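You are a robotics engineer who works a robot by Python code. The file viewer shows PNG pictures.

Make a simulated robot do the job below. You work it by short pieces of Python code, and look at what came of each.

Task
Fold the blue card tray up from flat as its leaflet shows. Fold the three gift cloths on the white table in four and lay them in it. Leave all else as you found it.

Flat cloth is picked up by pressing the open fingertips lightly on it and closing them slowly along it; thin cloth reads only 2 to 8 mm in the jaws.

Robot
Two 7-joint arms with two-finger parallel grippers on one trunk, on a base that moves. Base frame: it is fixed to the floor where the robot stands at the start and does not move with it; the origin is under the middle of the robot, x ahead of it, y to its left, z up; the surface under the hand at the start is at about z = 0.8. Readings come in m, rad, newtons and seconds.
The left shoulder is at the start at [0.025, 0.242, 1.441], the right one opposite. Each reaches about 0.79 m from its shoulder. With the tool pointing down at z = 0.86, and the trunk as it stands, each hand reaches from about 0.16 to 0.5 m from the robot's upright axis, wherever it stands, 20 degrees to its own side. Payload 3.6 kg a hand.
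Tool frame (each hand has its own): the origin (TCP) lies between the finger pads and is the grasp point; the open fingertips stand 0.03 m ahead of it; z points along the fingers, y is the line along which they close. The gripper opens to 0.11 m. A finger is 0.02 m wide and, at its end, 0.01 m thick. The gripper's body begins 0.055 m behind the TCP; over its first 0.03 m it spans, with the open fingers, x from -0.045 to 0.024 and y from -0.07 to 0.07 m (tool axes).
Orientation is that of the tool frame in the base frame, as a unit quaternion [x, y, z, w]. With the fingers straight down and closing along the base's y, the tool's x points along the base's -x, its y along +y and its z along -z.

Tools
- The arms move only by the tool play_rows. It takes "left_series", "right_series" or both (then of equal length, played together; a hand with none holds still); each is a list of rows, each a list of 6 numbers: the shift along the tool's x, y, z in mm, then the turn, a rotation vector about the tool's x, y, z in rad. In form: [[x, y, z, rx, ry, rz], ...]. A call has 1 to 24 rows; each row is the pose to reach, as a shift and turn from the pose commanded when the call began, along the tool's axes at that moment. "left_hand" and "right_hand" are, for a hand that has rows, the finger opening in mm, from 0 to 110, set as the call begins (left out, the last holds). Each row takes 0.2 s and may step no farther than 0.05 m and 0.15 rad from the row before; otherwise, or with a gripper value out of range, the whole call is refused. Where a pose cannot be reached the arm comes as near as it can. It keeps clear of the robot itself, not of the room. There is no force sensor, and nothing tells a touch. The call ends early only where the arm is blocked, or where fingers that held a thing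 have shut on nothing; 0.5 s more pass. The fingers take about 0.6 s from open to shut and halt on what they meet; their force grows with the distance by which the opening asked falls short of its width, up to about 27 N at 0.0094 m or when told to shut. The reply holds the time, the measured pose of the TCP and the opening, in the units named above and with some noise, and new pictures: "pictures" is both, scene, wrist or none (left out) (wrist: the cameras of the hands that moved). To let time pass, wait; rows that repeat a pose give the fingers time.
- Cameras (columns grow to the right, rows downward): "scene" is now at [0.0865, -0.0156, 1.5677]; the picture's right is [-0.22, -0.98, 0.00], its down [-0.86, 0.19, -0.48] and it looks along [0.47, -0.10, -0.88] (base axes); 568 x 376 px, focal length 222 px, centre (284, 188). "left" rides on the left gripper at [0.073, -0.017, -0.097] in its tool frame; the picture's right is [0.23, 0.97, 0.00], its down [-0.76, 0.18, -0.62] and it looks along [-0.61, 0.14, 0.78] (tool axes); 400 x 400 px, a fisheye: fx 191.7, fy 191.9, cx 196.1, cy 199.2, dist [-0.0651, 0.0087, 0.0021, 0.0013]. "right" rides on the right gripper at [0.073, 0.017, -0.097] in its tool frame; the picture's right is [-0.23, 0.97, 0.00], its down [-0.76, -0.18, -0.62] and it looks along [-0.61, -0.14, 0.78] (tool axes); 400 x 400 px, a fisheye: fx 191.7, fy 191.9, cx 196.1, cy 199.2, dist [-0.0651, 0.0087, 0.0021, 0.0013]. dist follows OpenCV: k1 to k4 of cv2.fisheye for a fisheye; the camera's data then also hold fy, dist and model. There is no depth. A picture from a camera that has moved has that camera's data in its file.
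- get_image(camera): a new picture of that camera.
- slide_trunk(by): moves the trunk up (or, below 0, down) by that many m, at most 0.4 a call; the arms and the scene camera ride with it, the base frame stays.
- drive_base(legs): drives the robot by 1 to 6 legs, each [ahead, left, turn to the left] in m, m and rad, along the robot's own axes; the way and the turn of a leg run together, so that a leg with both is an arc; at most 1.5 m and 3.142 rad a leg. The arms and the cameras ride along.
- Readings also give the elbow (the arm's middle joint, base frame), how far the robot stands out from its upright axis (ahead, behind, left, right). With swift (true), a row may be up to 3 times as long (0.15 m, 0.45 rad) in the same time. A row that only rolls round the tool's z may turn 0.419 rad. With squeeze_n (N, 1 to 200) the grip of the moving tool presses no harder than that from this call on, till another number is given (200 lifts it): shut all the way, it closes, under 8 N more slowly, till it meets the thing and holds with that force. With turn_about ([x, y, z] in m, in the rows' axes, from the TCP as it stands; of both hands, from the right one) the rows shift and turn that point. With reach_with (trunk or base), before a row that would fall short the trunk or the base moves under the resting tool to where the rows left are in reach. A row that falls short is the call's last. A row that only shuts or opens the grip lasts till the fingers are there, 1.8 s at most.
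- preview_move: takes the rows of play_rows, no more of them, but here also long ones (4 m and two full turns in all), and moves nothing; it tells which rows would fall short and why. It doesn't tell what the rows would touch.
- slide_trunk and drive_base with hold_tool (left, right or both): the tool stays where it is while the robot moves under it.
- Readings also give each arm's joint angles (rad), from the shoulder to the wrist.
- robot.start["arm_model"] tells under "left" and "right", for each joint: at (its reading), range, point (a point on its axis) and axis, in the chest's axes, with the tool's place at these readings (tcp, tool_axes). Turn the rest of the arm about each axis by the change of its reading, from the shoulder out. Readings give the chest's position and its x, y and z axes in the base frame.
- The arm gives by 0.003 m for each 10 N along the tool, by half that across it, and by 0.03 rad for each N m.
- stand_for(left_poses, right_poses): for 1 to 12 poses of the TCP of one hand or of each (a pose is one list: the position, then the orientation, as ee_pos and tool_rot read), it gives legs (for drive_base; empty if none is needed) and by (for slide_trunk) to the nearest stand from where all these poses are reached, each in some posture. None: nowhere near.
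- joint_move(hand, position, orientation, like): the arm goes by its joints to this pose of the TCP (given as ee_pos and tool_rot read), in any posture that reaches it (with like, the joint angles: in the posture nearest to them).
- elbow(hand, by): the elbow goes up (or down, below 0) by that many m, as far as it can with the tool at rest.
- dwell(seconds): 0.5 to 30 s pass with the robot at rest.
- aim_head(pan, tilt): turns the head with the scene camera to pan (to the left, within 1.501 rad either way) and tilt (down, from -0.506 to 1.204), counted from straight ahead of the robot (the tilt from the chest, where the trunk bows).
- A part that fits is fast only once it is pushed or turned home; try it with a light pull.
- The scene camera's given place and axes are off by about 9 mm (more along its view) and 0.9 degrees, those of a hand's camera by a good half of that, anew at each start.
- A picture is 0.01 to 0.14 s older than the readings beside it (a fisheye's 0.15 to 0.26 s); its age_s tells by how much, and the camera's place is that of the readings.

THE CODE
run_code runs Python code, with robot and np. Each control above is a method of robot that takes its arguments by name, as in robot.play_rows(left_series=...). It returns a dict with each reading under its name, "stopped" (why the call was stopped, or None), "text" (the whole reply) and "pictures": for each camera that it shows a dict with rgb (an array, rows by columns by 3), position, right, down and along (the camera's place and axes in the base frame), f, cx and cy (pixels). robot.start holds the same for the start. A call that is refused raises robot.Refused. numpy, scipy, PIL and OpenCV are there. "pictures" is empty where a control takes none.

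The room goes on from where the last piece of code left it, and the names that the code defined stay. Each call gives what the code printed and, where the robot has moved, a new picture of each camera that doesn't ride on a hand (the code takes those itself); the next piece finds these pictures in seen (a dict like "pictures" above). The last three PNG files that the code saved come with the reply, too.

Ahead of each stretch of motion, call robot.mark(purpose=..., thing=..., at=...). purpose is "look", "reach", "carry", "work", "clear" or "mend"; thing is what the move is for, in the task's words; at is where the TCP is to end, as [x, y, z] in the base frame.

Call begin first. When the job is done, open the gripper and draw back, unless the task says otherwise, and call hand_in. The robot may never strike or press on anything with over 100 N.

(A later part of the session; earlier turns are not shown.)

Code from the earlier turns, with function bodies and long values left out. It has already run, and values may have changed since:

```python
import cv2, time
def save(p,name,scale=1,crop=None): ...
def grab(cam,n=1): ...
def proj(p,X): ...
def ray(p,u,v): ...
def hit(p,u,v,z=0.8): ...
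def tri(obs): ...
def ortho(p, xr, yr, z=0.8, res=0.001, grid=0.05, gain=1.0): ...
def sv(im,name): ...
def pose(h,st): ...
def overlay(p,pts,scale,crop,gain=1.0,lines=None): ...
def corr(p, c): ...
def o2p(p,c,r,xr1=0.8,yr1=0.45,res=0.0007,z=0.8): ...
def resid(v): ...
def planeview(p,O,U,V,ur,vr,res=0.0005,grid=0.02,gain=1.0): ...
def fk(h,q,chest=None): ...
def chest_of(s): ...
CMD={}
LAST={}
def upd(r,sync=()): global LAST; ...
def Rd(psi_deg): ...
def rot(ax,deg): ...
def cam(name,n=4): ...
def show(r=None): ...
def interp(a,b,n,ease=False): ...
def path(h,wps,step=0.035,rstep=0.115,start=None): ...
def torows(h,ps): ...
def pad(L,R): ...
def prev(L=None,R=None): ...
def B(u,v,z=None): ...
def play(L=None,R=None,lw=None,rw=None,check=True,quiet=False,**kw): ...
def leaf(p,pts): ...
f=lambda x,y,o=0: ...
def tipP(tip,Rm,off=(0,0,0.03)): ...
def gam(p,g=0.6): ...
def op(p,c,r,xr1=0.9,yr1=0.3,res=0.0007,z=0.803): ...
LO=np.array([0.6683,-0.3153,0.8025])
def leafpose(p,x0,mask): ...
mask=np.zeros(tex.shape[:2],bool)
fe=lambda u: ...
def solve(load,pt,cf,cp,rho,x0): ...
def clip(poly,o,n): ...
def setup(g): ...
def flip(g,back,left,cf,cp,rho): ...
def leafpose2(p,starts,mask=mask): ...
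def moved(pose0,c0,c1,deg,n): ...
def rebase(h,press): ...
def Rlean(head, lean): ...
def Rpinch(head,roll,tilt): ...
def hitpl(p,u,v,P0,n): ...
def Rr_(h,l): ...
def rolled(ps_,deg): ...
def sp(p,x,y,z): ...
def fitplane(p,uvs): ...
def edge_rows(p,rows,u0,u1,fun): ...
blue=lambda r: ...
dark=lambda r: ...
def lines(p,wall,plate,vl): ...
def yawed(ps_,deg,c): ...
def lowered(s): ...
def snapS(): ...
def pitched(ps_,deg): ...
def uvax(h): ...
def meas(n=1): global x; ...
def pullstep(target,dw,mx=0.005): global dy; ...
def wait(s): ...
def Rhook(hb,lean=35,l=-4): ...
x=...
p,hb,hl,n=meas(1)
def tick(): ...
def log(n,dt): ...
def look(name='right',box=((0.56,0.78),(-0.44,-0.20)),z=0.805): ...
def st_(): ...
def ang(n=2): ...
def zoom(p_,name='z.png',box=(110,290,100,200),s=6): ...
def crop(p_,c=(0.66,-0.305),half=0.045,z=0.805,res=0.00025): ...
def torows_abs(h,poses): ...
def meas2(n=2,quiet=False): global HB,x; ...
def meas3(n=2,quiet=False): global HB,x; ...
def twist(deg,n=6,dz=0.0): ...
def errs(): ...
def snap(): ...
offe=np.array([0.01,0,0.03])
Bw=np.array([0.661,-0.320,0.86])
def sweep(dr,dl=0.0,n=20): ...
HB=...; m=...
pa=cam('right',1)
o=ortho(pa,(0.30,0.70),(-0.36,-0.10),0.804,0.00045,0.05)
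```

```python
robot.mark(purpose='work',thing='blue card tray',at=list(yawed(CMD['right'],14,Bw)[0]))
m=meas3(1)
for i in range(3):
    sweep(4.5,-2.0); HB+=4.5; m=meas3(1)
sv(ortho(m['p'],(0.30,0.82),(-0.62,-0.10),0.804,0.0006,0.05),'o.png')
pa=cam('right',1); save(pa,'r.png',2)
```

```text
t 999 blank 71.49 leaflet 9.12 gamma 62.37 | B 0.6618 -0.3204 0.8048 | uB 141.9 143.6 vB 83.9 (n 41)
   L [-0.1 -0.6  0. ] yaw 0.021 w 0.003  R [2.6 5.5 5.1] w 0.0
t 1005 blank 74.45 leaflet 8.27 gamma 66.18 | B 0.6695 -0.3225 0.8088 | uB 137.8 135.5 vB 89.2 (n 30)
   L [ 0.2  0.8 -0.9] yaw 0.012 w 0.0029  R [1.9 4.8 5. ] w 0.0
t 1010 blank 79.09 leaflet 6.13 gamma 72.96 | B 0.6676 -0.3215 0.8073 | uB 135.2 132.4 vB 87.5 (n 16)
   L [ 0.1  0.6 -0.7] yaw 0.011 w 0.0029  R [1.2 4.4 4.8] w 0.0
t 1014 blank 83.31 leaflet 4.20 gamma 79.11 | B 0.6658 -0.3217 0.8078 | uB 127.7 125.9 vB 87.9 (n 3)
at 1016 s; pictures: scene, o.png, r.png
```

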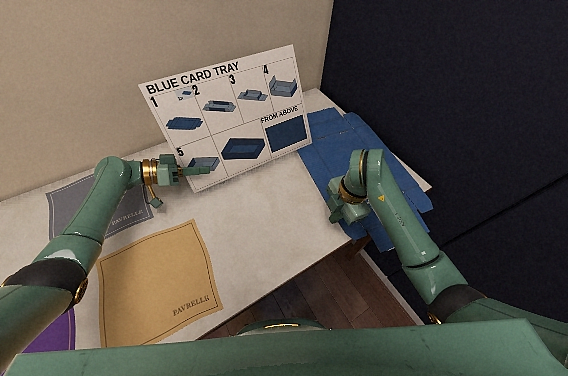

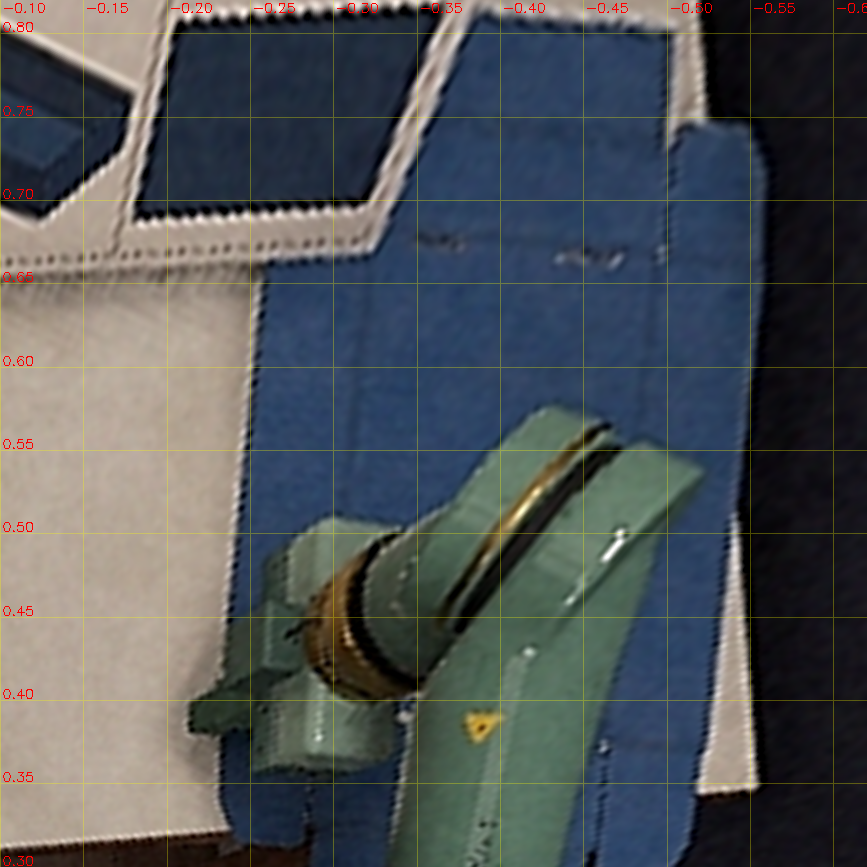

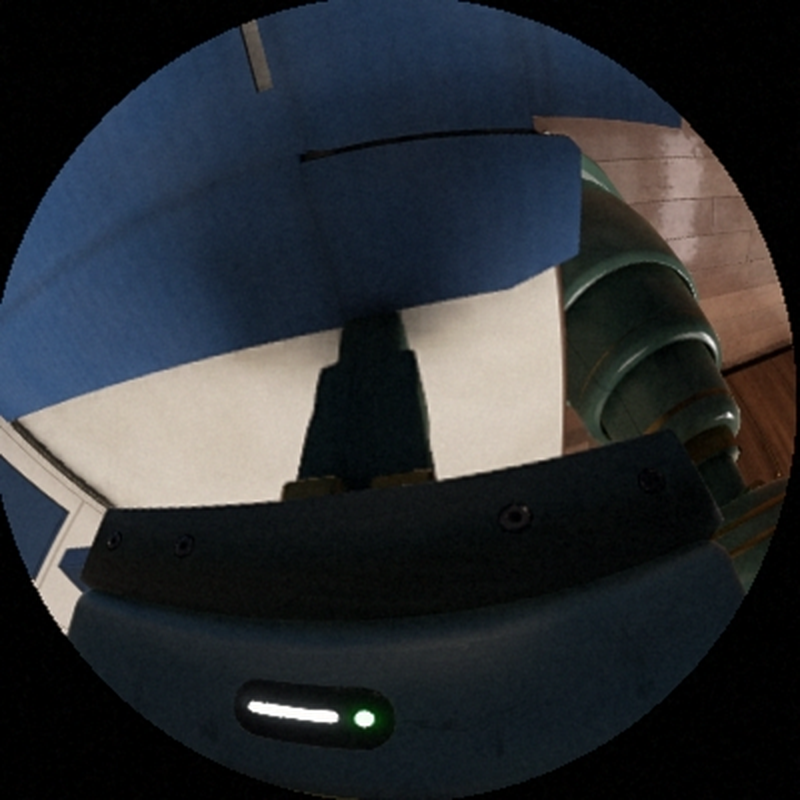

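```python
def meas4(n=1,quiet=False):
    global x,HB
    p_=cam('scene',n); xx,e=leafpose(p_,x[:6],mask); x=xx
    B=LO+x[:3]; hl=3.8+np.degrees(x[5]); B0=np.array([B[0],B[1],0.803])
    def samp(us,vs,hb_):
        eu,ev=uvax(hb_); Pg=B0+us[:,None,None]*eu+vs[None,:,None]*ev
        uv=proj(p_,Pg).astype(np.float32); im=cv2.remap(p_['rgb'],uv[...,0],uv[...,1],cv2.INTER_LINEAR).astype(float)
        return (im[...,2]-im[...,0])/(im.sum(2)+10),im
    hb_=HB
    for it in range(2):
        us=np.arange(-0.26,-0.0,0.003); vs=np.arange(-0.04,0.11,0.0005); bl,im=samp(us,vs,hb_); pts=[]
        for i,s in enumerate(bl):
            k=len(s)-1-np.argmax(s[::-1]>0.07)
            if 12<k<len(s)-14 and s[k-10]>0.13 and im[i,k-10,2]>im[i,k-10,1]+8 and im[i,k+12].mean()>90 and im[i,k+12,0]>im[i,k+12,1]:
                pts.append((us[i],vs[k]+0.0005*(s[k]-0.07)/(s[k]-s[k+1])))
        pts=np.array(pts)
        # ransac
        best=None
        for a in range(0,len(pts),2):
            for b in range(a+8,len(pts),3):
                c=np.polyfit(pts[[a,b],0],pts[[a,b],1],1)
                if abs(c[0])>0.35: continue
                inl=np.abs(np.polyval(c,pts[:,0])-pts[:,1])<0.0012
                if best is None or inl.sum()>best.sum(): best=inl
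        pts=pts[best]; c=np.polyfit(pts[:,0],pts[:,1],1); hb_+=np.degrees(np.arctan(c[0]))
    HB=hb_; vB=147-c[1]*1000; out=[]
    for vc in (45,-45):
        us=np.arange(-0.02,0.11,0.0005); vs=(vc-vB)/1000+np.arange(-0.009,0.0095,0.001)
        s=-samp(us,vs,hb_)[0].mean(1); s=s-cv2.blur(s[:,None],(1,41))[:,0]; k=np.argmax(s); sl=slice(max(0,k-10),k+11); w=np.clip(s[sl]-0.25*s[k],0,None)
        out.append(141-1000*(w*us[sl]).sum()/w.sum())
    lu,lv=uvax(hl); d=pose('left',LAST)[0]-B
    if not quiet: print('t %.0f blank %.2f leaflet %.2f gamma %.2f | B %.4f %.4f %.4f | uB %.1f %.1f vB %.1f (n %d) | TCP in plate %.1f fit %.2f'%(LAST['t'],hb_,hl,hb_-hl,B[0],B[1],B[2],out[0],out[1],vB,len(pts),412+d@lu*1000,e))
    return dict(p=p_,hb=hb_,hl=hl,B=B,uB=out,vB=vB)
HB=84; m=meas4(); show()
```

```text
t 1014 blank 84.12 leaflet 3.62 gamma 80.50 | B 0.6635 -0.3216 0.8074 | uB 128.0 126.0 vB 86.1 (n 68) | TCP in plate 33.8 fit 8.25
left [0.6713 0.0578 0.8604] err mm [ 0.1  0.6 -0.7] rot err [0.003 0.01  0.011] w 0.0029 elbow [0.4261, 0.321, 0.988] q [0.588, 0.414, -0.232, 0.976, 2.232, -1.564, -0.62]
right [ 0.389  -0.2263  0.8325] err mm [1.2 4.4 4.8] rot err [ 0.009 -0.007  0.001] w 0.0 elbow [0.109, -0.2649, 0.9388] q [0.342, 0.234, -0.396, 1.84, 2.646, 2.492, 0.761]
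t 1014.5 stopped None base [0.083, 0.0726, -0.402] out [0.59, 0.32, 0.44, 0.37] chest [0.1215, 0.0605, 1.2325]
at 1018 s; pictures: none, as the robot has not moved
```

```python
def leafmove(dB,dh,B,n=20):
    # left-hand poses that shift the corner by dB and turn the leaflet by dh about it
    out=[]
    for k in range(1,n+1):
        q=yawed(CMD['left'],dh*k/n,np.array([B[0],B[1],0.86])); out.append((q[0]+np.array([dB[0],dB[1],0])*k/n,q[1]))
    return out
def hookmove(dP,dh,n=20):
    P,Rm=CMD['right']; E=P+Rm@offe; out=[]
    for k in range(1,n+1):
        q=yawed((P,Rm),dh*k/n,E); out.append((q[0]+np.array([dP[0],dP[1],0])*k/n,q[1]))
    return out
robot.mark(purpose='work',thing='blue card tray',at=list(CMD['right'][0]))
for i in range(3):
    L=leafmove((-0.019,0.015),-2.5,m['B'],14); Rr=hookmove((0,0),3.0,14)
    play(L,Rr,quiet=True); errs(); HB+=3; m=meas4()
sv(ortho(m['p'],(0.20,0.82),(-0.62,0.0),0.804,0.0007,0.05),'o.png')
```

```text
L [ 2.4  0.9 -0.3] yaw 0.043 w 0.0032  R [0.3 2.9 4.9] w 0.0
t 1022 blank 87.18 leaflet 3.86 gamma 83.33 | B 0.6645 -0.3069 0.8064 | uB 126.1 124.2 vB 85.9 (n 70) | TCP in plate 34.0 fit 8.18
   L [4.2 2.  0.1] yaw 0.068 w 0.0043  R [0.2 2.9 4.9] w 0.0
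t 1025 blank 90.44 leaflet 3.86 gamma 86.58 | B 0.6667 -0.2919 0.8056 | uB 124.0 123.8 vB 85.9 (n 71) | TCP in plate 33.2 fit 8.02
   L [4.8 2.3 0.7] yaw 0.077 w 0.0068  R [0.2 2.6 5.1] w 0.0
t 1029 blank 93.49 leaflet 4.11 gamma 89.38 | B 0.6668 -0.2775 0.8046 | uB 121.9 122.0 vB 85.9 (n 73) | TCP in plate 32.7 fit 8.10
at 1029 s; pictures: scene, o.png
```

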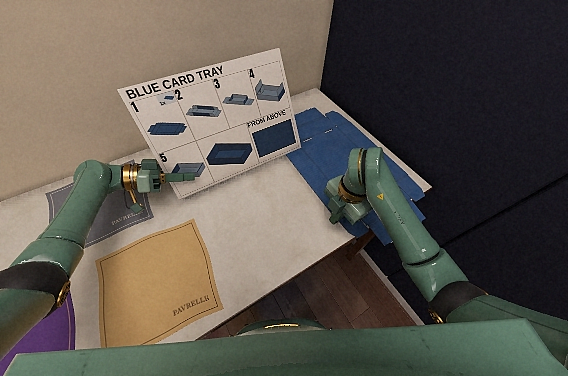

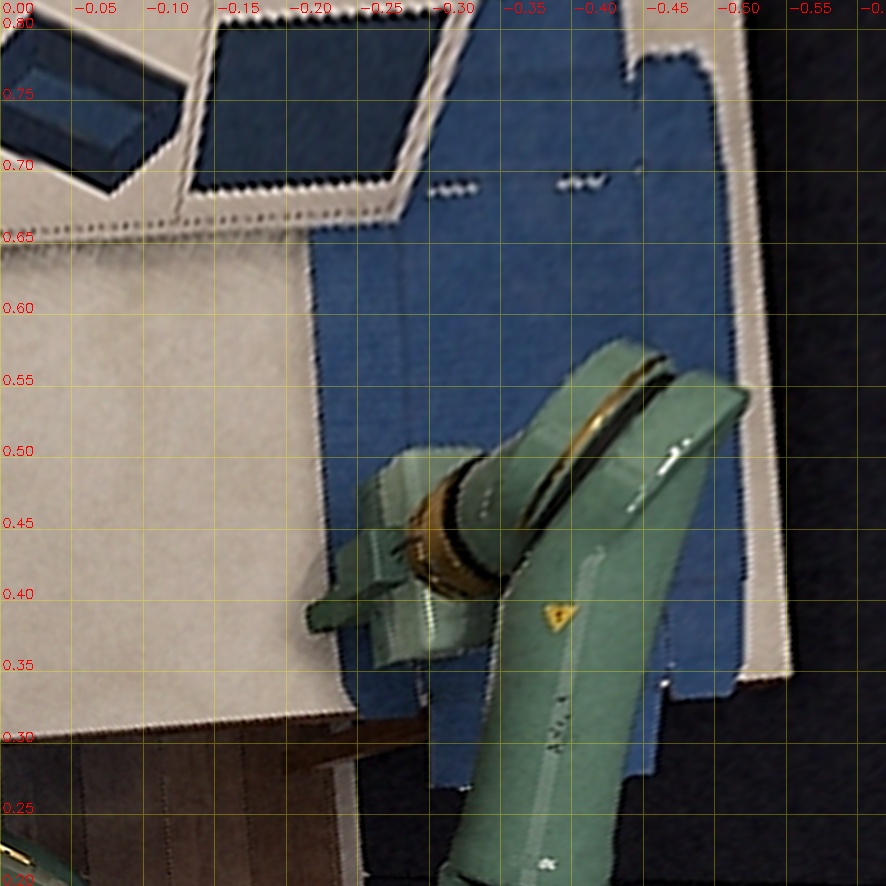

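```python
B=m['B']
robot.mark(purpose='reach',thing='blue card tray',at=[0.665,-0.37,0.86])
# left: take the twist out of the grip, regrip, push the pair 30 mm to the right
Lq=yawed(CMD['left'],7.6,CMD['left'][0]); 
L=path('left',[(Lq[0]+[0.002,0,0],Lq[1],4)])
Rr=path('right',[(CMD['right'][0]+[0,0.008,0.04],None,4)])
play(L,Rr,quiet=True); errs()
lu,lv=uvax(4.0)
L=path('left',[(CMD['left'][0]+0.035*lu,None,8)])
Rr=path('right',[(np.array([0.45,-0.30,0.90]),Rhook(60,20,0),8)])
play(L,Rr,quiet=True); errs()
th=0.30; dx,dy=0.150-0.083,0.0-0.0726; h0=-0.402
a0=dx*np.cos(h0)+dy*np.sin(h0); l0=-dx*np.sin(h0)+dy*np.cos(h0); s_=np.sin(th)/th; c_=(1-np.cos(th))/th
a_,l_=np.linalg.solve([[s_,-c_],[c_,s_]],[a0,l0]); print(a_,l_)
r=robot.drive_base(legs=[[a_,l_,th]],hold_tool='left'); upd(r); print(r['stopped']); upd(r,('left','right')); show()
r=robot.aim_head(pan=-0.25,tilt=1.0); upd(r)
m=meas4(2); save(m['p'],'s.png',2)
```

```text
L [ 0.2  0.6 -0.1] yaw -0.006 w 0.0029  R [-0.6 -0.3 -0.2] w 0.0
   L [ 0.3  0.1 -0.4] yaw 0.001 w 0.0029  R [0.2 0.  0.5] w 0.0
0.08329804426118409 -0.05380264486322187
None
left [0.6682 0.0667 0.8613] err mm [0. 0. 0.] rot err [0. 0. 0.] w 0.0029 elbow [0.415, 0.3019, 0.9818] q [0.628, 0.302, -0.374, 1.009, 2.246, -1.719, -0.574]
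right [ 0.6116 -0.2471  0.9005] err mm [0. 0. 0.] rot err [0. 0. 0.] w 0.0 elbow [0.3331, -0.298, 0.9599] q [0.531, 0.129, -0.052, 1.686, 2.56, 2.662, 0.82]
t 1036.5 stopped None base [0.1522, 0.0019, -0.103] out [0.57, 0.3, 0.39, 0.33] chest [0.1911, -0.0013, 1.2324]
t 1038 blank 88.61 leaflet 3.17 gamma 85.43 | B 0.6594 -0.3127 0.8040 | uB 140.5 44.8 vB 85.9 (n 83) | TCP in plate 33.7 fit 7.34
at 1038 s; pictures: scene, s.png
```

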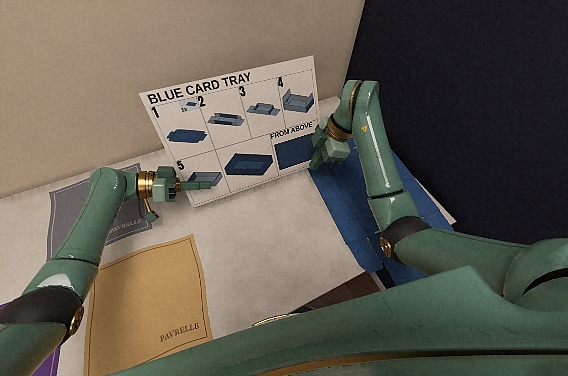

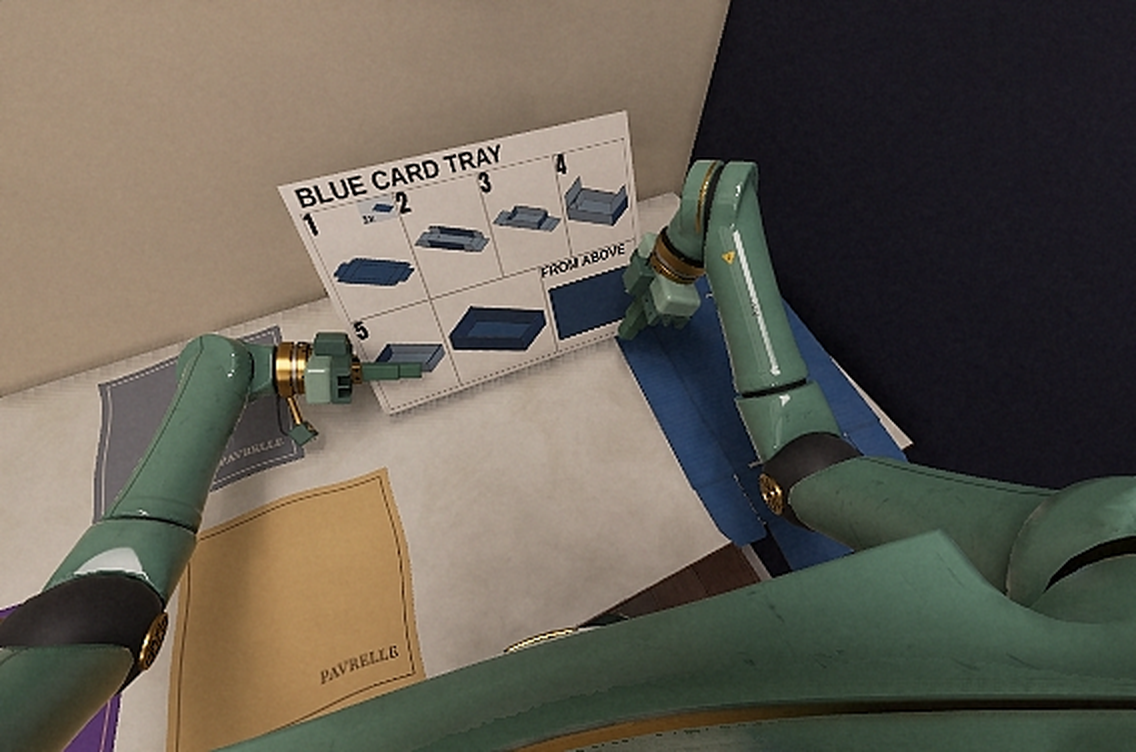

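```python
RP=Rhook(60,20,0)
tip=np.array([0.665,-0.380,0.804])
Pd=tipP(tip,RP,offe)
Rr=path('right',[(np.array([0.63,-0.36,0.885]),RP,4),(Pd+[0,0,0.012],RP,3),(Pd+[0,0,-0.004],RP,4)])
robot.mark(purpose='reach',thing='blue card tray',at=list(Pd))
play(None,Rr[:7],quiet=True); errs()
pa=cam('right',1); sv(crop(pa,c=(0.67,-0.32),half=0.08,res=0.0002),'c.png'); save(pa,'r.png',2)
```

```text
L [-0.1  0.  -0.1] yaw -0.001 w 0.0029  R [-0.3 -0.3  0.1] w 0.0
at 1040 s; pictures: scene, c.png, r.png
```

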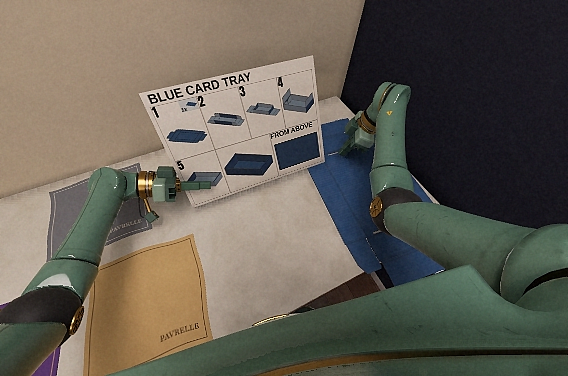

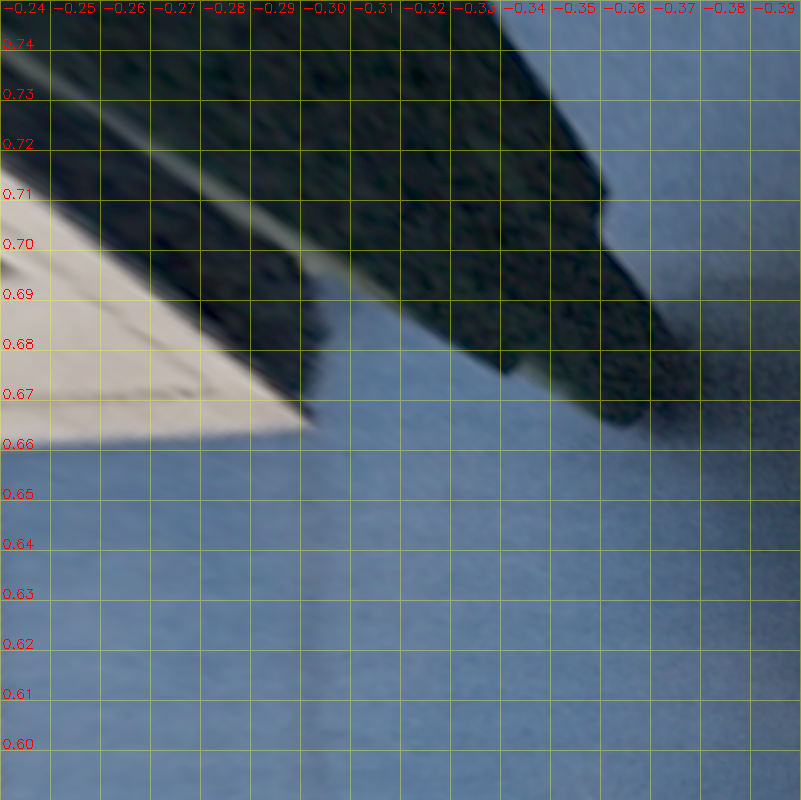

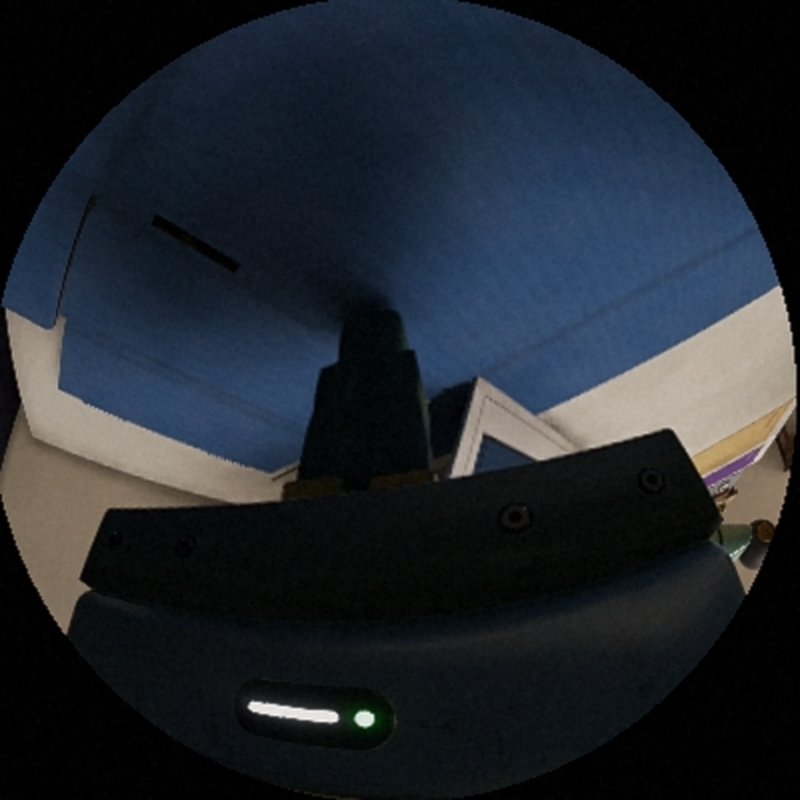

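```python
robot.mark(purpose='work',thing='blue card tray',at=list(Pd))
play(None,path('right',[(Pd+[0,0,-0.007],RP,5)]),quiet=True); errs()
def cr(c=(0.665,-0.29)): return crop(cam('right',1),c=c,half=0.045,res=0.00025)
ims=[cr()]
lu,lv=uvax(3.5)
def pull(d,n=4): play(path('left',[(CMD['left'][0]-d*lu,None,n)]),None,quiet=True); errs()
pull(0.008); ims.append(cr())
for i in range(4):
    wait(4); errs(); ims.append(cr())
sv(np.vstack([np.hstack(ims[:3]),np.hstack(ims[3:])]),'seq.png')
```

```text
L [-1.9 -0.3  0.1] yaw 0.004 w 0.003  R [-0.3 -1.1 12.8] w 0.0
   L [-1.9 -2.2 -0.1] yaw 0.009 w 0.0029  R [ 0.   0.6 13.2] w 0.0
!! stopped (right hand): the arm was blocked; the commanded pose is now the measured one
left [0.6677 0.0722 0.8606] err mm [-0.  -2.5 -0.7] rot err [0.001 0.006 0.012] w 0.0029 elbow [0.412, 0.3048, 0.9811] q [0.616, 0.312, -0.367, 1.023, 2.248, -1.712, -0.569]
right [ 0.6669 -0.3809  0.8425] err mm [ 2.3 -0.2 13.9] rot err [ 0.008 -0.009  0.002] w 0.0 elbow [0.3848, -0.2919, 0.993] q [0.735, 0.045, 0.468, 1.182, 2.496, 2.196, 0.827]
t 1044.2 stopped stopped (right hand): the arm was blocked; the commanded pose is now the measured one base [0.1524, 0.002, -0.103] out [0.6, 0.3, 0.4, 0.45] chest [0.1909, -0.0009, 1.2324]
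Traceback (most recent call last):
  File "code145", line 9, in <module>
    wait(4); errs(); ims.append(cr())
    ~~~~^^^
  File "code104", line 4, in wait
    if r['stopped']: print('!!',r['stopped']); show(); raise RuntimeError('stopped')
                                                       ^^^^^^^^^^^^^^^^^^^^^^^^^^^^^
RuntimeError: stopped
at 1044 s; pictures: scene
```

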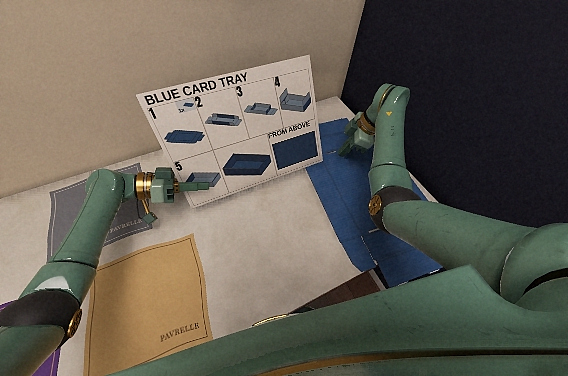

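```python
r=robot.dwell(seconds=0.5); upd(r,('left','right')); show()
ims.append(cr())
sv(np.hstack(ims),'seq.png'); pa2=cam('right',1); save(pa2,'r.png',2)
```

```text
left [0.667 0.072 0.861] err mm [0. 0. 0.] rot err [0. 0. 0.] w 0.0029 elbow [0.4111, 0.3058, 0.9809] q [0.613, 0.314, -0.367, 1.03, 2.246, -1.709, -0.565]
right [ 0.6666 -0.3812  0.8425] err mm [0. 0. 0.] rot err [0. 0. 0.] w 0.0 elbow [0.3839, -0.291, 0.994] q [0.735, 0.044, 0.469, 1.182, 2.498, 2.192, 0.827]
t 1045.2 stopped None base [0.1522, 0.0019, -0.103] out [0.6, 0.3, 0.4, 0.45] chest [0.1907, -0.001, 1.2326]
at 1045 s; pictures: scene, seq.png, r.png
```

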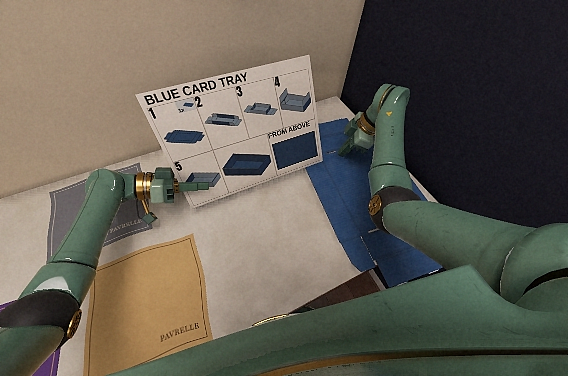

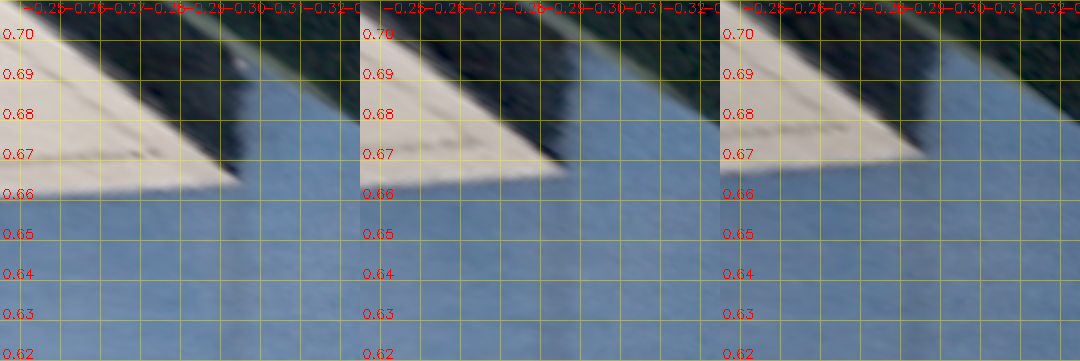

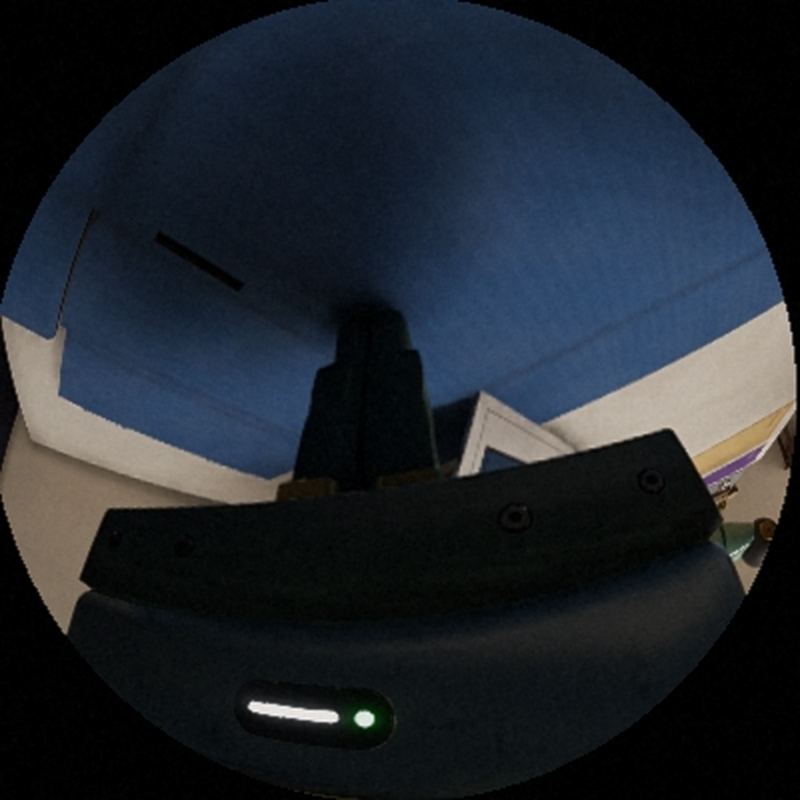

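```python
RQ=Rhook(5,20,5)
offq=np.array([0.010,0.055,0.030])   # inner lower corner of the left-hand-side finger
print(RQ)
Hq=np.array([0.635,-0.228,0.804])
Pq=tipP(Hq+[0,0,0.020],RQ,offq)
Rr=path('right',[(CMD['right'][0]+[-0.01,0,0.02],None,2),(np.array([0.615,-0.33,0.872]),Rhook(25,20,3),5),(Pq,RQ,4)])
print(Pq,prev(None,Rr))
robot.mark(purpose='reach',thing='blue card tray',at=list(Pq))
play(None,Rr,rw=110)
pa=cam('right',1); sv(crop(pa,c=(0.65,-0.27),half=0.08,res=0.0002,z=0.806),'c.png'); save(pa,'r.png',2)
```

```text
[[-0.9361 -0.0571  0.347 ]
 [-0.0819  0.995  -0.0571]
 [-0.342  -0.0819 -0.9361]]
[ 0.6371 -0.2802  0.86  ] every row is in reach
left [0.6672 0.0721 0.8604] err mm [ 0.2  0.1 -0.6] rot err [-0.002  0.002 -0.002] w 0.0029 elbow [0.4119, 0.306, 0.9812] q [0.616, 0.314, -0.367, 1.023, 2.251, -1.716, -0.564]
right [ 0.6373 -0.2803  0.8571] err mm [ 0.2 -0.1 -2.9] rot err [-0.003  0.002 -0.001] w 0.1098 elbow [0.3051, -0.2029, 0.944] q [0.398, -0.183, 0.124, 1.733, 2.278, 2.007, 2.143]
t 1048.5 stopped None base [0.1522, 0.0019, -0.103] out [0.57, 0.3, 0.4, 0.3] chest [0.1912, -0.0013, 1.2322]
at 1049 s; pictures: scene, c.png, r.png
```

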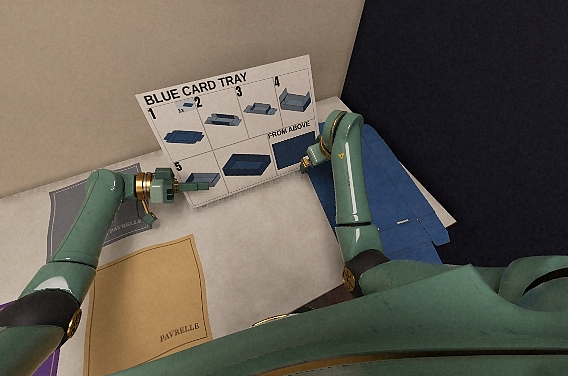

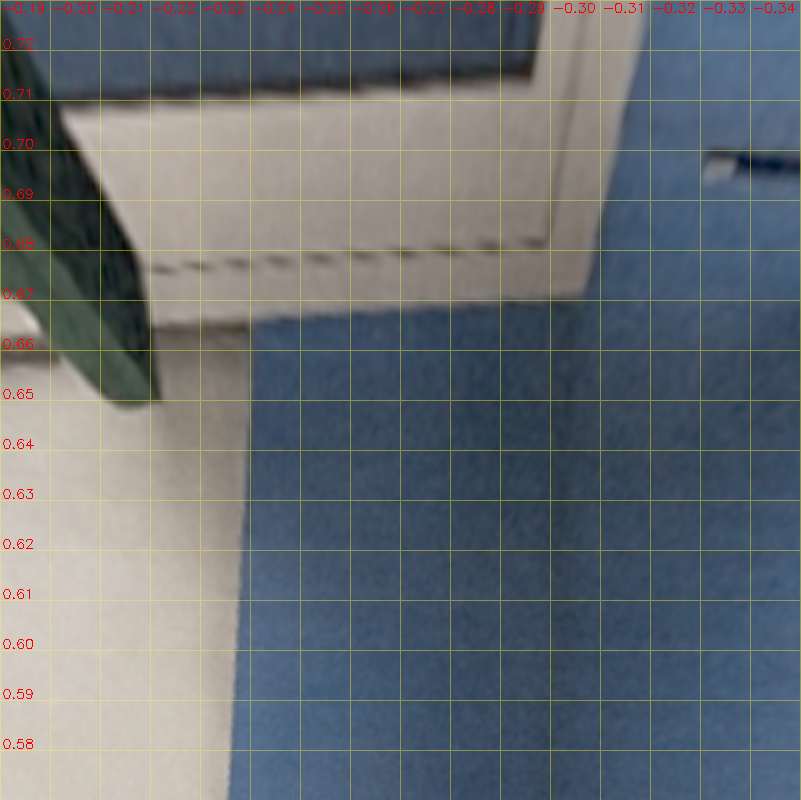

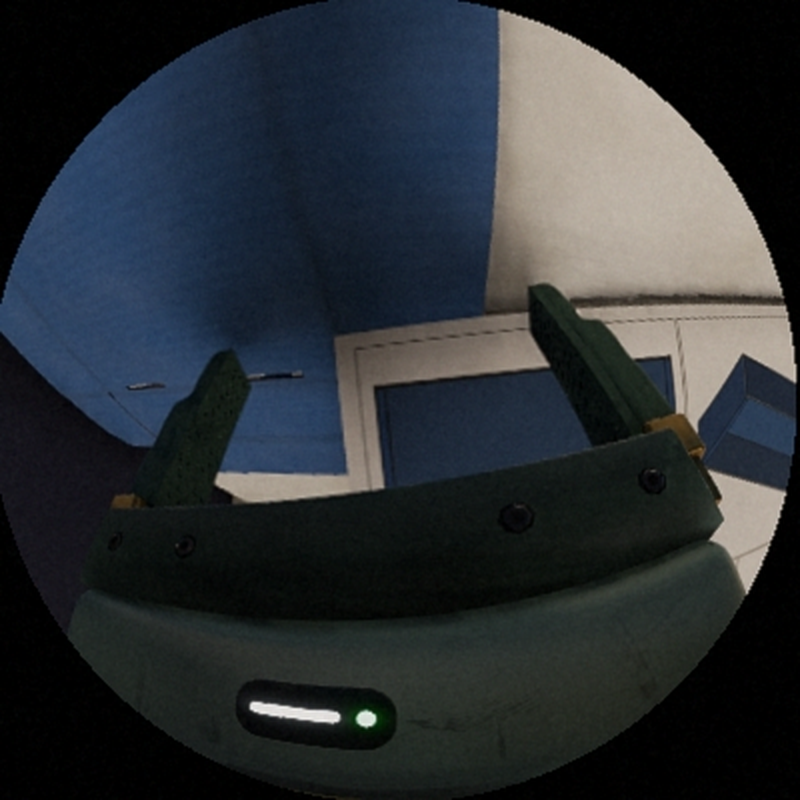

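```python
Hq=np.array([0.637,-0.2345,0.804])
Pq=tipP(Hq+[0,0,-0.001],RQ,offq)
robot.mark(purpose='work',thing='blue card tray',at=list(Pq))
play(None,path('right',[(Pq+[0,0,0.008],RQ,2),(Pq,RQ,3)]),quiet=True); errs()
def cr(c=(0.66,-0.27)): return crop(cam('right',1),c=c,half=0.06,res=0.00033,z=0.806)
ims=[cr()]
pull(0.006); ims.append(cr())
pull(0.008); ims.append(cr())
for i in range(3):
    wait(3); errs(); ims.append(cr())
sv(np.vstack([np.hstack(ims[:3]),np.hstack(ims[3:])]),'seq.png')
```

```text
L [-0.1  0.2 -0.8] yaw -0.004 w 0.0029  R [ 0.  -0.6 -0. ] w 0.1096
   L [-0.2 -0.2 -0.7] yaw -0.005 w 0.0029  R [ 0.  -0.2 -0.1] w 0.1095
   L [-0.7 -3.6 -0.5] yaw -0.005 w 0.0029  R [-0.4  3.6 -0.6] w 0.11
   L [-0.5 -2.7 -0.5] yaw -0.004 w 0.0029  R [-0.4  3.7 -0.8] w 0.11
   L [-0.2 -1.9 -0.5] yaw -0.004 w 0.0029  R [-0.5  3.5 -0.8] w 0.11
   L [-0.  -1.4 -0.4] yaw 0.000 w 0.0029  R [-0.5  3.1 -0.7] w 0.11
at 1063 s; pictures: scene, seq.png
```

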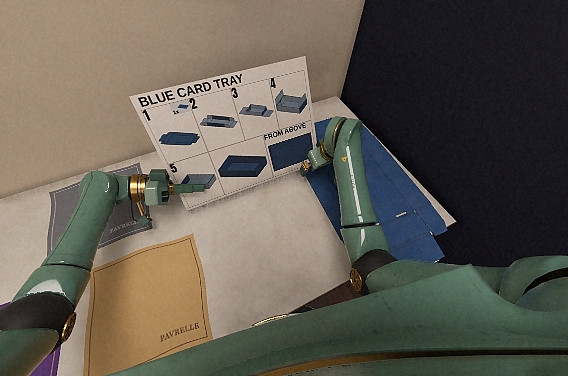

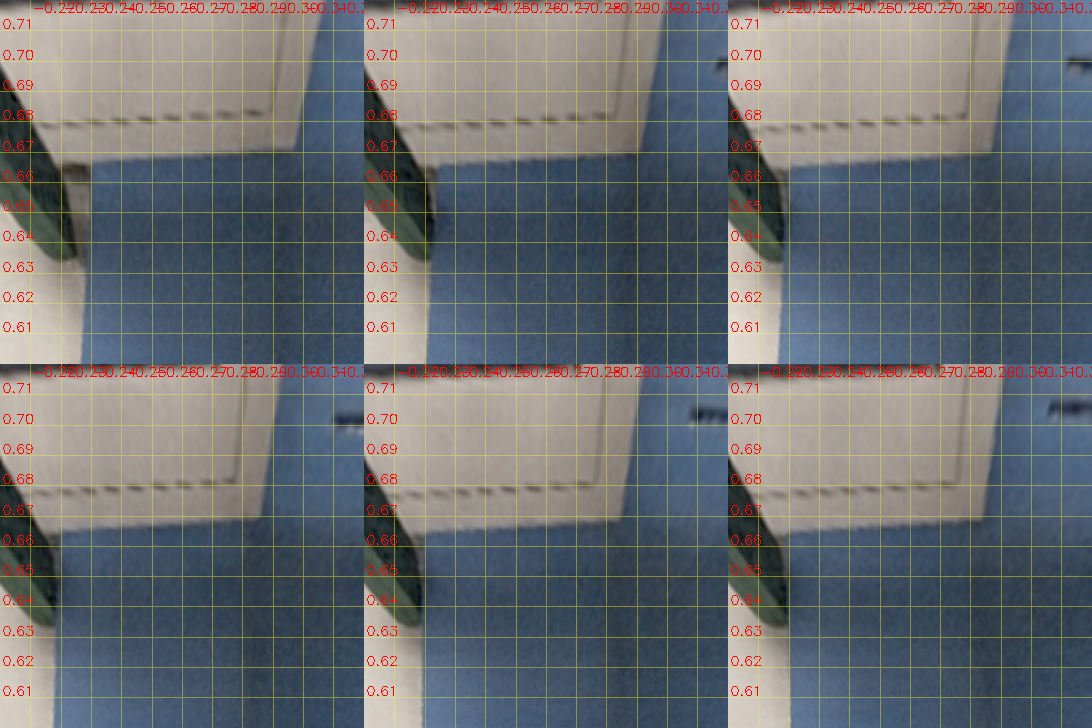

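```python
def cr(c=(0.68,-0.285)): return crop(cam('right',1),c=c,half=0.065,res=0.00036,z=0.806)
play(None,path('right',[(CMD['right'][0]+[0.002,0,-0.004],None,2)]),quiet=True); errs()
ims=[cr()]
for i in range(5):
    pull(0.005 if i<3 else 0.002); wait(3); errs(); ims.append(cr())
sv(np.vstack([np.hstack(ims[:3]),np.hstack(ims[3:])]),'seq.png')
```

```text
L [-0.5  0.2 -0.3] yaw -0.001 w 0.0029  R [-1.2  3.4  2.4] w 0.11
   L [-0.2 -3.7 -0.5] yaw 0.000 w 0.0029  R [-0.9  4.5  2.2] w 0.11
   L [-0.2 -2.4 -0.2] yaw 0.001 w 0.0029  R [-0.6  4.9  2.2] w 0.11
   L [-0.7 -5.8 -0.4] yaw 0.006 w 0.0029  R [-0.8  6.3  2.1] w 0.11
   L [ 0.2 -4.2 -0.5] yaw 0.010 w 0.0029  R [-0.9  5.9  2.3] w 0.11
   L [ 0.8 -5.9 -1.1] yaw 0.015 w 0.003  R [-0.9  7.1  2.6] w 0.11
   L [ 0.8 -4.2 -1.4] yaw 0.017 w 0.003  R [-1.1  6.2  2.5] w 0.11
   L [ 0.4 -5.1 -1.3] yaw 0.018 w 0.0031  R [-1.1  6.4  2.5] w 0.11
   L [ 1.1 -2.8 -1. ] yaw 0.020 w 0.0031  R [-1.2  6.1  2.4] w 0.11
   L [ 1.2 -4.3 -1.5] yaw 0.019 w 0.0031  R [-1.2  6.2  2.4] w 0.11
   L [ 1.4 -3.1 -1.2] yaw 0.021 w 0.003  R [-1.2  5.8  2.4] w 0.11
at 1089 s; pictures: scene, seq.png
```

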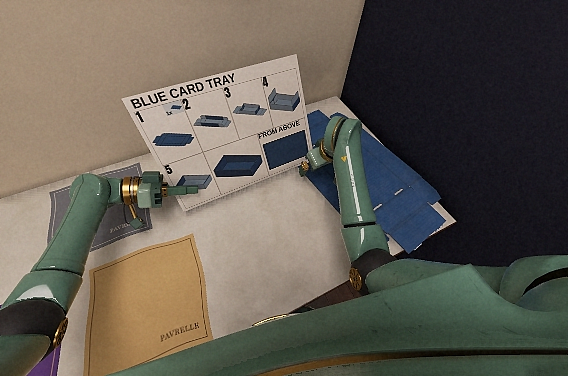

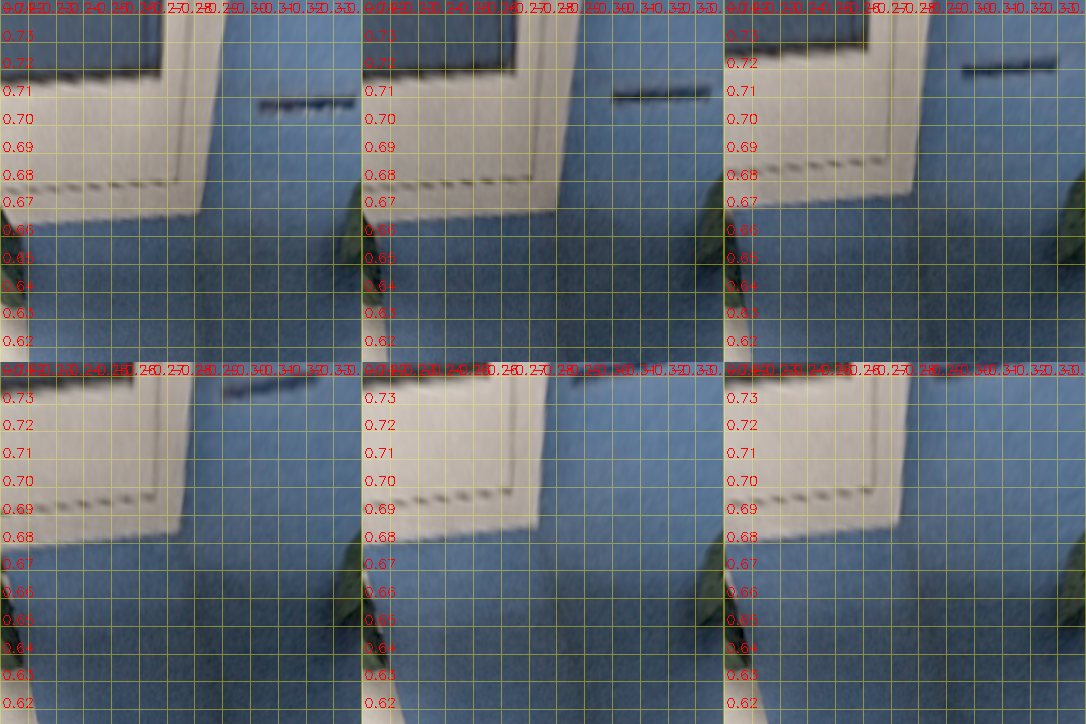

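```python
robot.mark(purpose='carry',thing='leaflet',at=[0.56,0.05,0.861])
pull(-0.005,2)
P,Rm=CMD['right']
Rr=path('right',[(P+[-0.01,0.004,0.035],None,3),(np.array([0.46,-0.30,0.90]),None,21)])
dl=np.array([-0.105,-0.045,0])
L=[CMD['left']]*3+path('left',[(CMD['left'][0]+dl*0.45,None,21)])
print(prev(L,Rr))
play(L,Rr,quiet=True); errs()
play(path('left',[(CMD['left'][0]+dl*0.55,None,24)]),None,quiet=True); errs()
x[:3]+=dl*0.9; HB=98
p=cam('scene',1); save(p,'s.png',2)
sv(ortho(p,(0.20,0.96),(-0.62,0.30),0.804,0.001,0.05),'o.png')
```

```text
L [ 2.   1.8 -0.7] yaw 0.019 w 0.0029  R [-0.6  5.3  2.8] w 0.11
every row is in reach
   L [1.5 5.2 0.9] yaw -0.010 w 0.0029  R [-0.1  0.5 -1.4] w 0.1098
extra {'stopped in row 22 (left hand)': 'the arm was blocked; the commanded pose is now the measured one'}
!! stopped in row 22 (left hand): the arm was blocked; the commanded pose is now the measured one
left [0.5811 0.083  0.8636] err mm [20.8 28.1  2.6] rot err [0.007 0.009 0.059] w 0.0032 elbow [0.3189, 0.354, 0.952] q [0.262, 0.442, -0.307, 1.538, 2.161, -1.522, -0.463]
right [ 0.4596 -0.3004  0.8984] err mm [-0.4 -0.4 -1.6] rot err [-0.002  0.005  0.001] w 0.1098 elbow [0.1531, -0.256, 0.9191] q [-0.08, 0.04, 0.084, 2.435, 2.278, 2.423, 2.002]
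t 1100.0 stopped stopped in row 22 (left hand): the arm was blocked; the commanded pose is now the measured one base [0.1504, 0.0021, -0.103] out [0.48, 0.3, 0.44, 0.34] chest [0.1912, -0.0004, 1.2324]
Traceback (most recent call last):
  File "code150", line 9, in <module>
    play(path('left',[(CMD['left'][0]+dl*0.55,None,24)]),None,quiet=True); errs()
    ~~~~^^^^^^^^^^^^^^^^^^^^^^^^^^^^^^^^^^^^^^^^^^^^^^^^^^^^^^^^^^^^^^^^^
  File "code14", line 19, in play
    print('!!',r['stopped']); show(); raise RuntimeError('stopped')
                                      ^^^^^^^^^^^^^^^^^^^^^^^^^^^^^
RuntimeError: stopped
at 1100 s; pictures: scene
```

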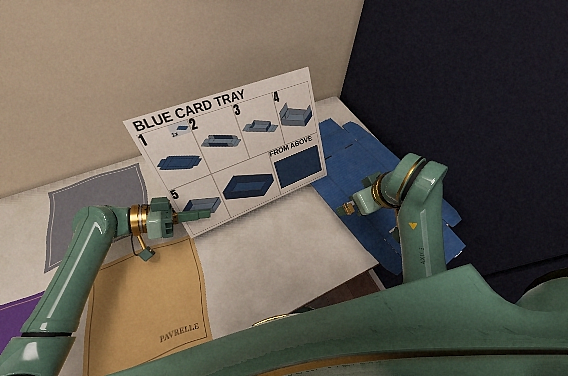

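```python
r=robot.dwell(seconds=0.5); upd(r,('left','right')); show()
p=cam('scene',2); save(p,'s.png',2)
sv(ortho(p,(0.20,0.96),(-0.68,0.30),0.804,0.001,0.05),'o.png')
pa=cam('right',1); save(pa,'r.png',2)
```

```text
left [0.5798 0.0831 0.864 ] err mm [0. 0. 0.] rot err [0. 0. 0.] w 0.0032 elbow [0.318, 0.354, 0.9521] q [0.26, 0.442, -0.309, 1.541, 2.157, -1.518, -0.461]
right [ 0.4599 -0.2998  0.8982] err mm [0. 0. 0.] rot err [0. 0. 0.] w 0.1098 elbow [0.1531, -0.256, 0.9191] q [-0.08, 0.04, 0.082, 2.435, 2.276, 2.423, 2.002]
t 1100.5 stopped None base [0.1509, 0.0017, -0.103] out [0.48, 0.3, 0.44, 0.34] chest [0.191, -0.0005, 1.2325]
at 1100 s; pictures: scene, s.png, o.png, r.png
```

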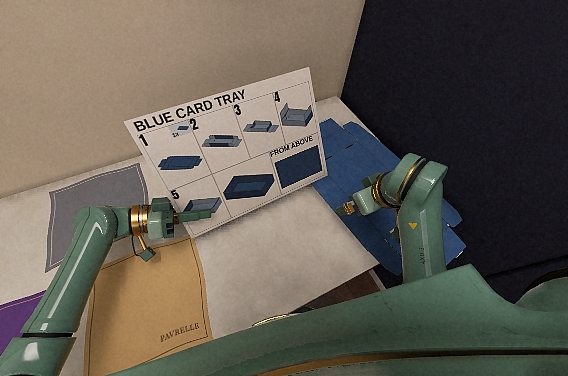

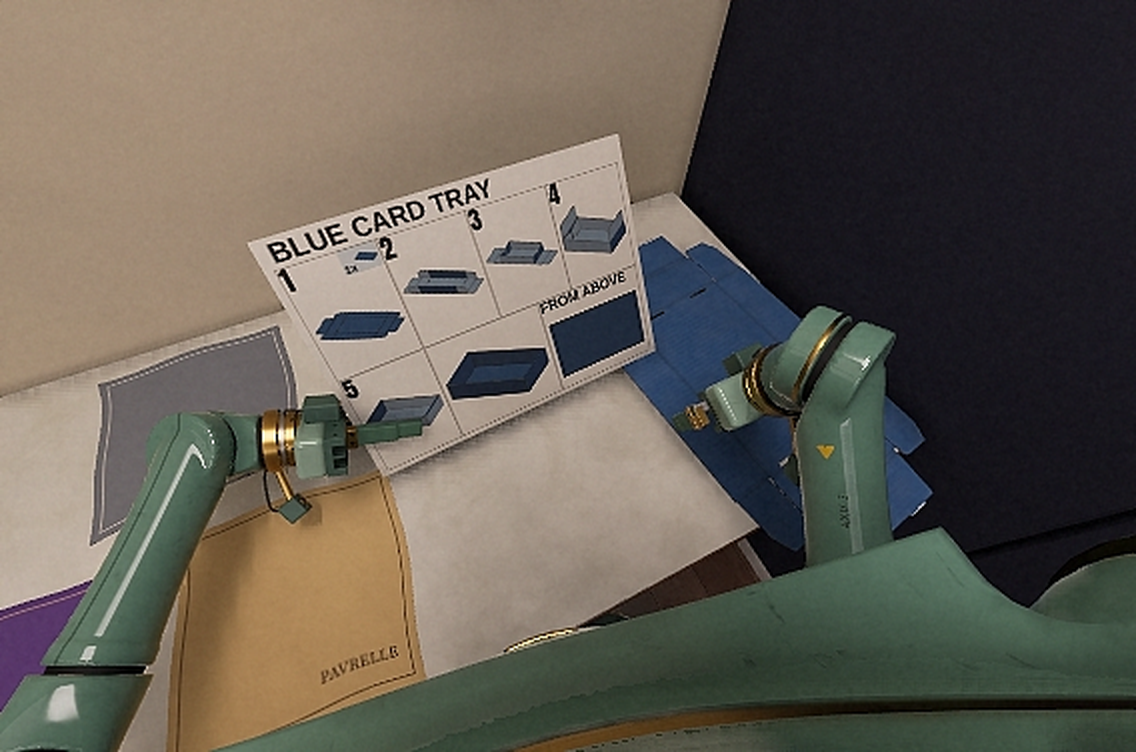

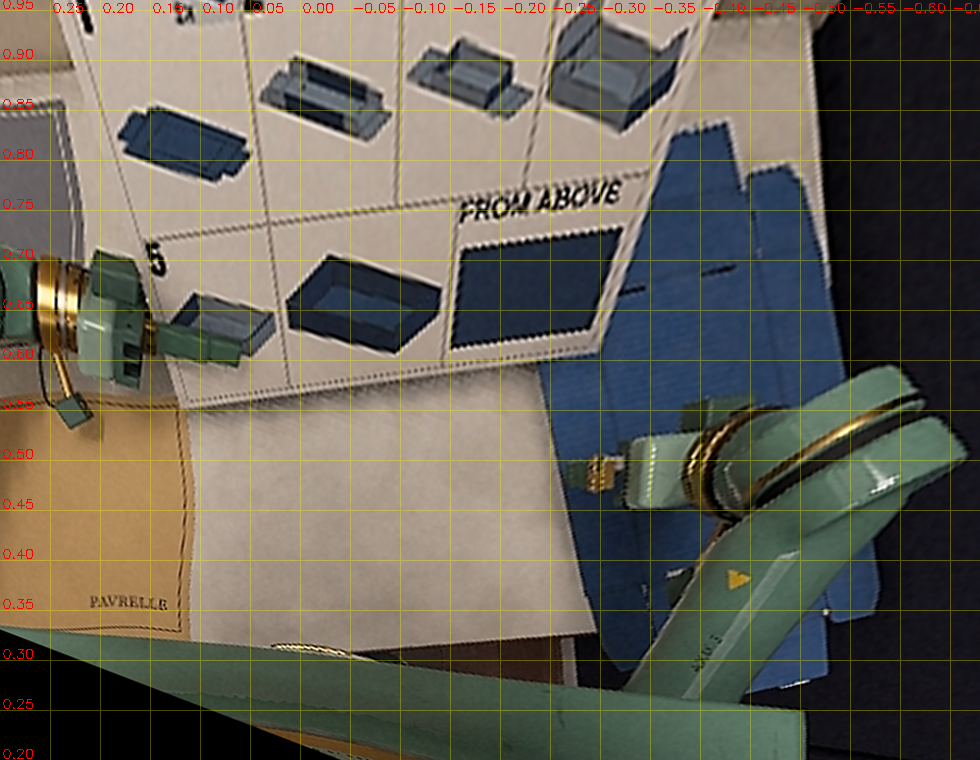

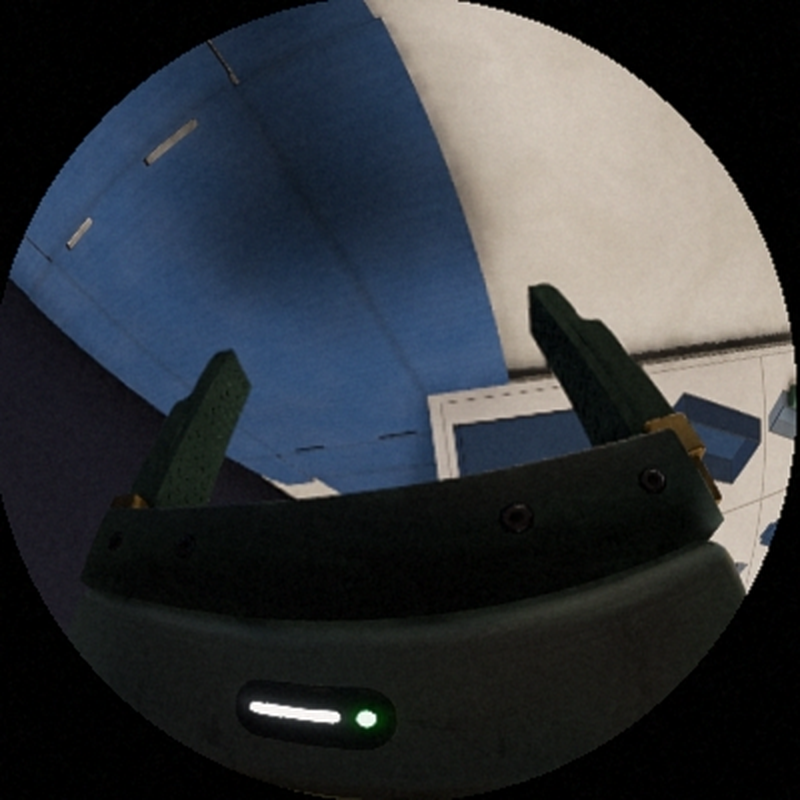

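```python
Bw=np.array([0.607,-0.295,0.86])
L=[yawed(CMD['left'],-4.5*k/12,Bw) for k in range(1,13)]
RQ=Rhook(8,20,5)
Hq=np.array([0.570,-0.224,0.804])
Pq=tipP(Hq+[0,0,0.022],RQ,offq)
Rr=[CMD['right']]*4+path('right',[(Pq,RQ,8)])
robot.mark(purpose='reach',thing='blue card tray',at=list(Pq))
play(L,Rr,quiet=True); errs()
pa=cam('right',1); sv(crop(pa,c=(0.61,-0.28),half=0.09,res=0.00022,z=0.806),'c.png')
p=cam('scene',2); sv(ortho(p,(0.20,0.96),(-0.68,0.30),0.804,0.001,0.05),'o.png')
```

```text
L [-0.8 -3.7  0.3] yaw -0.007 w 0.0032  R [0.6 0.  0.2] w 0.1098
at 1103 s; pictures: scene, c.png, o.png
```

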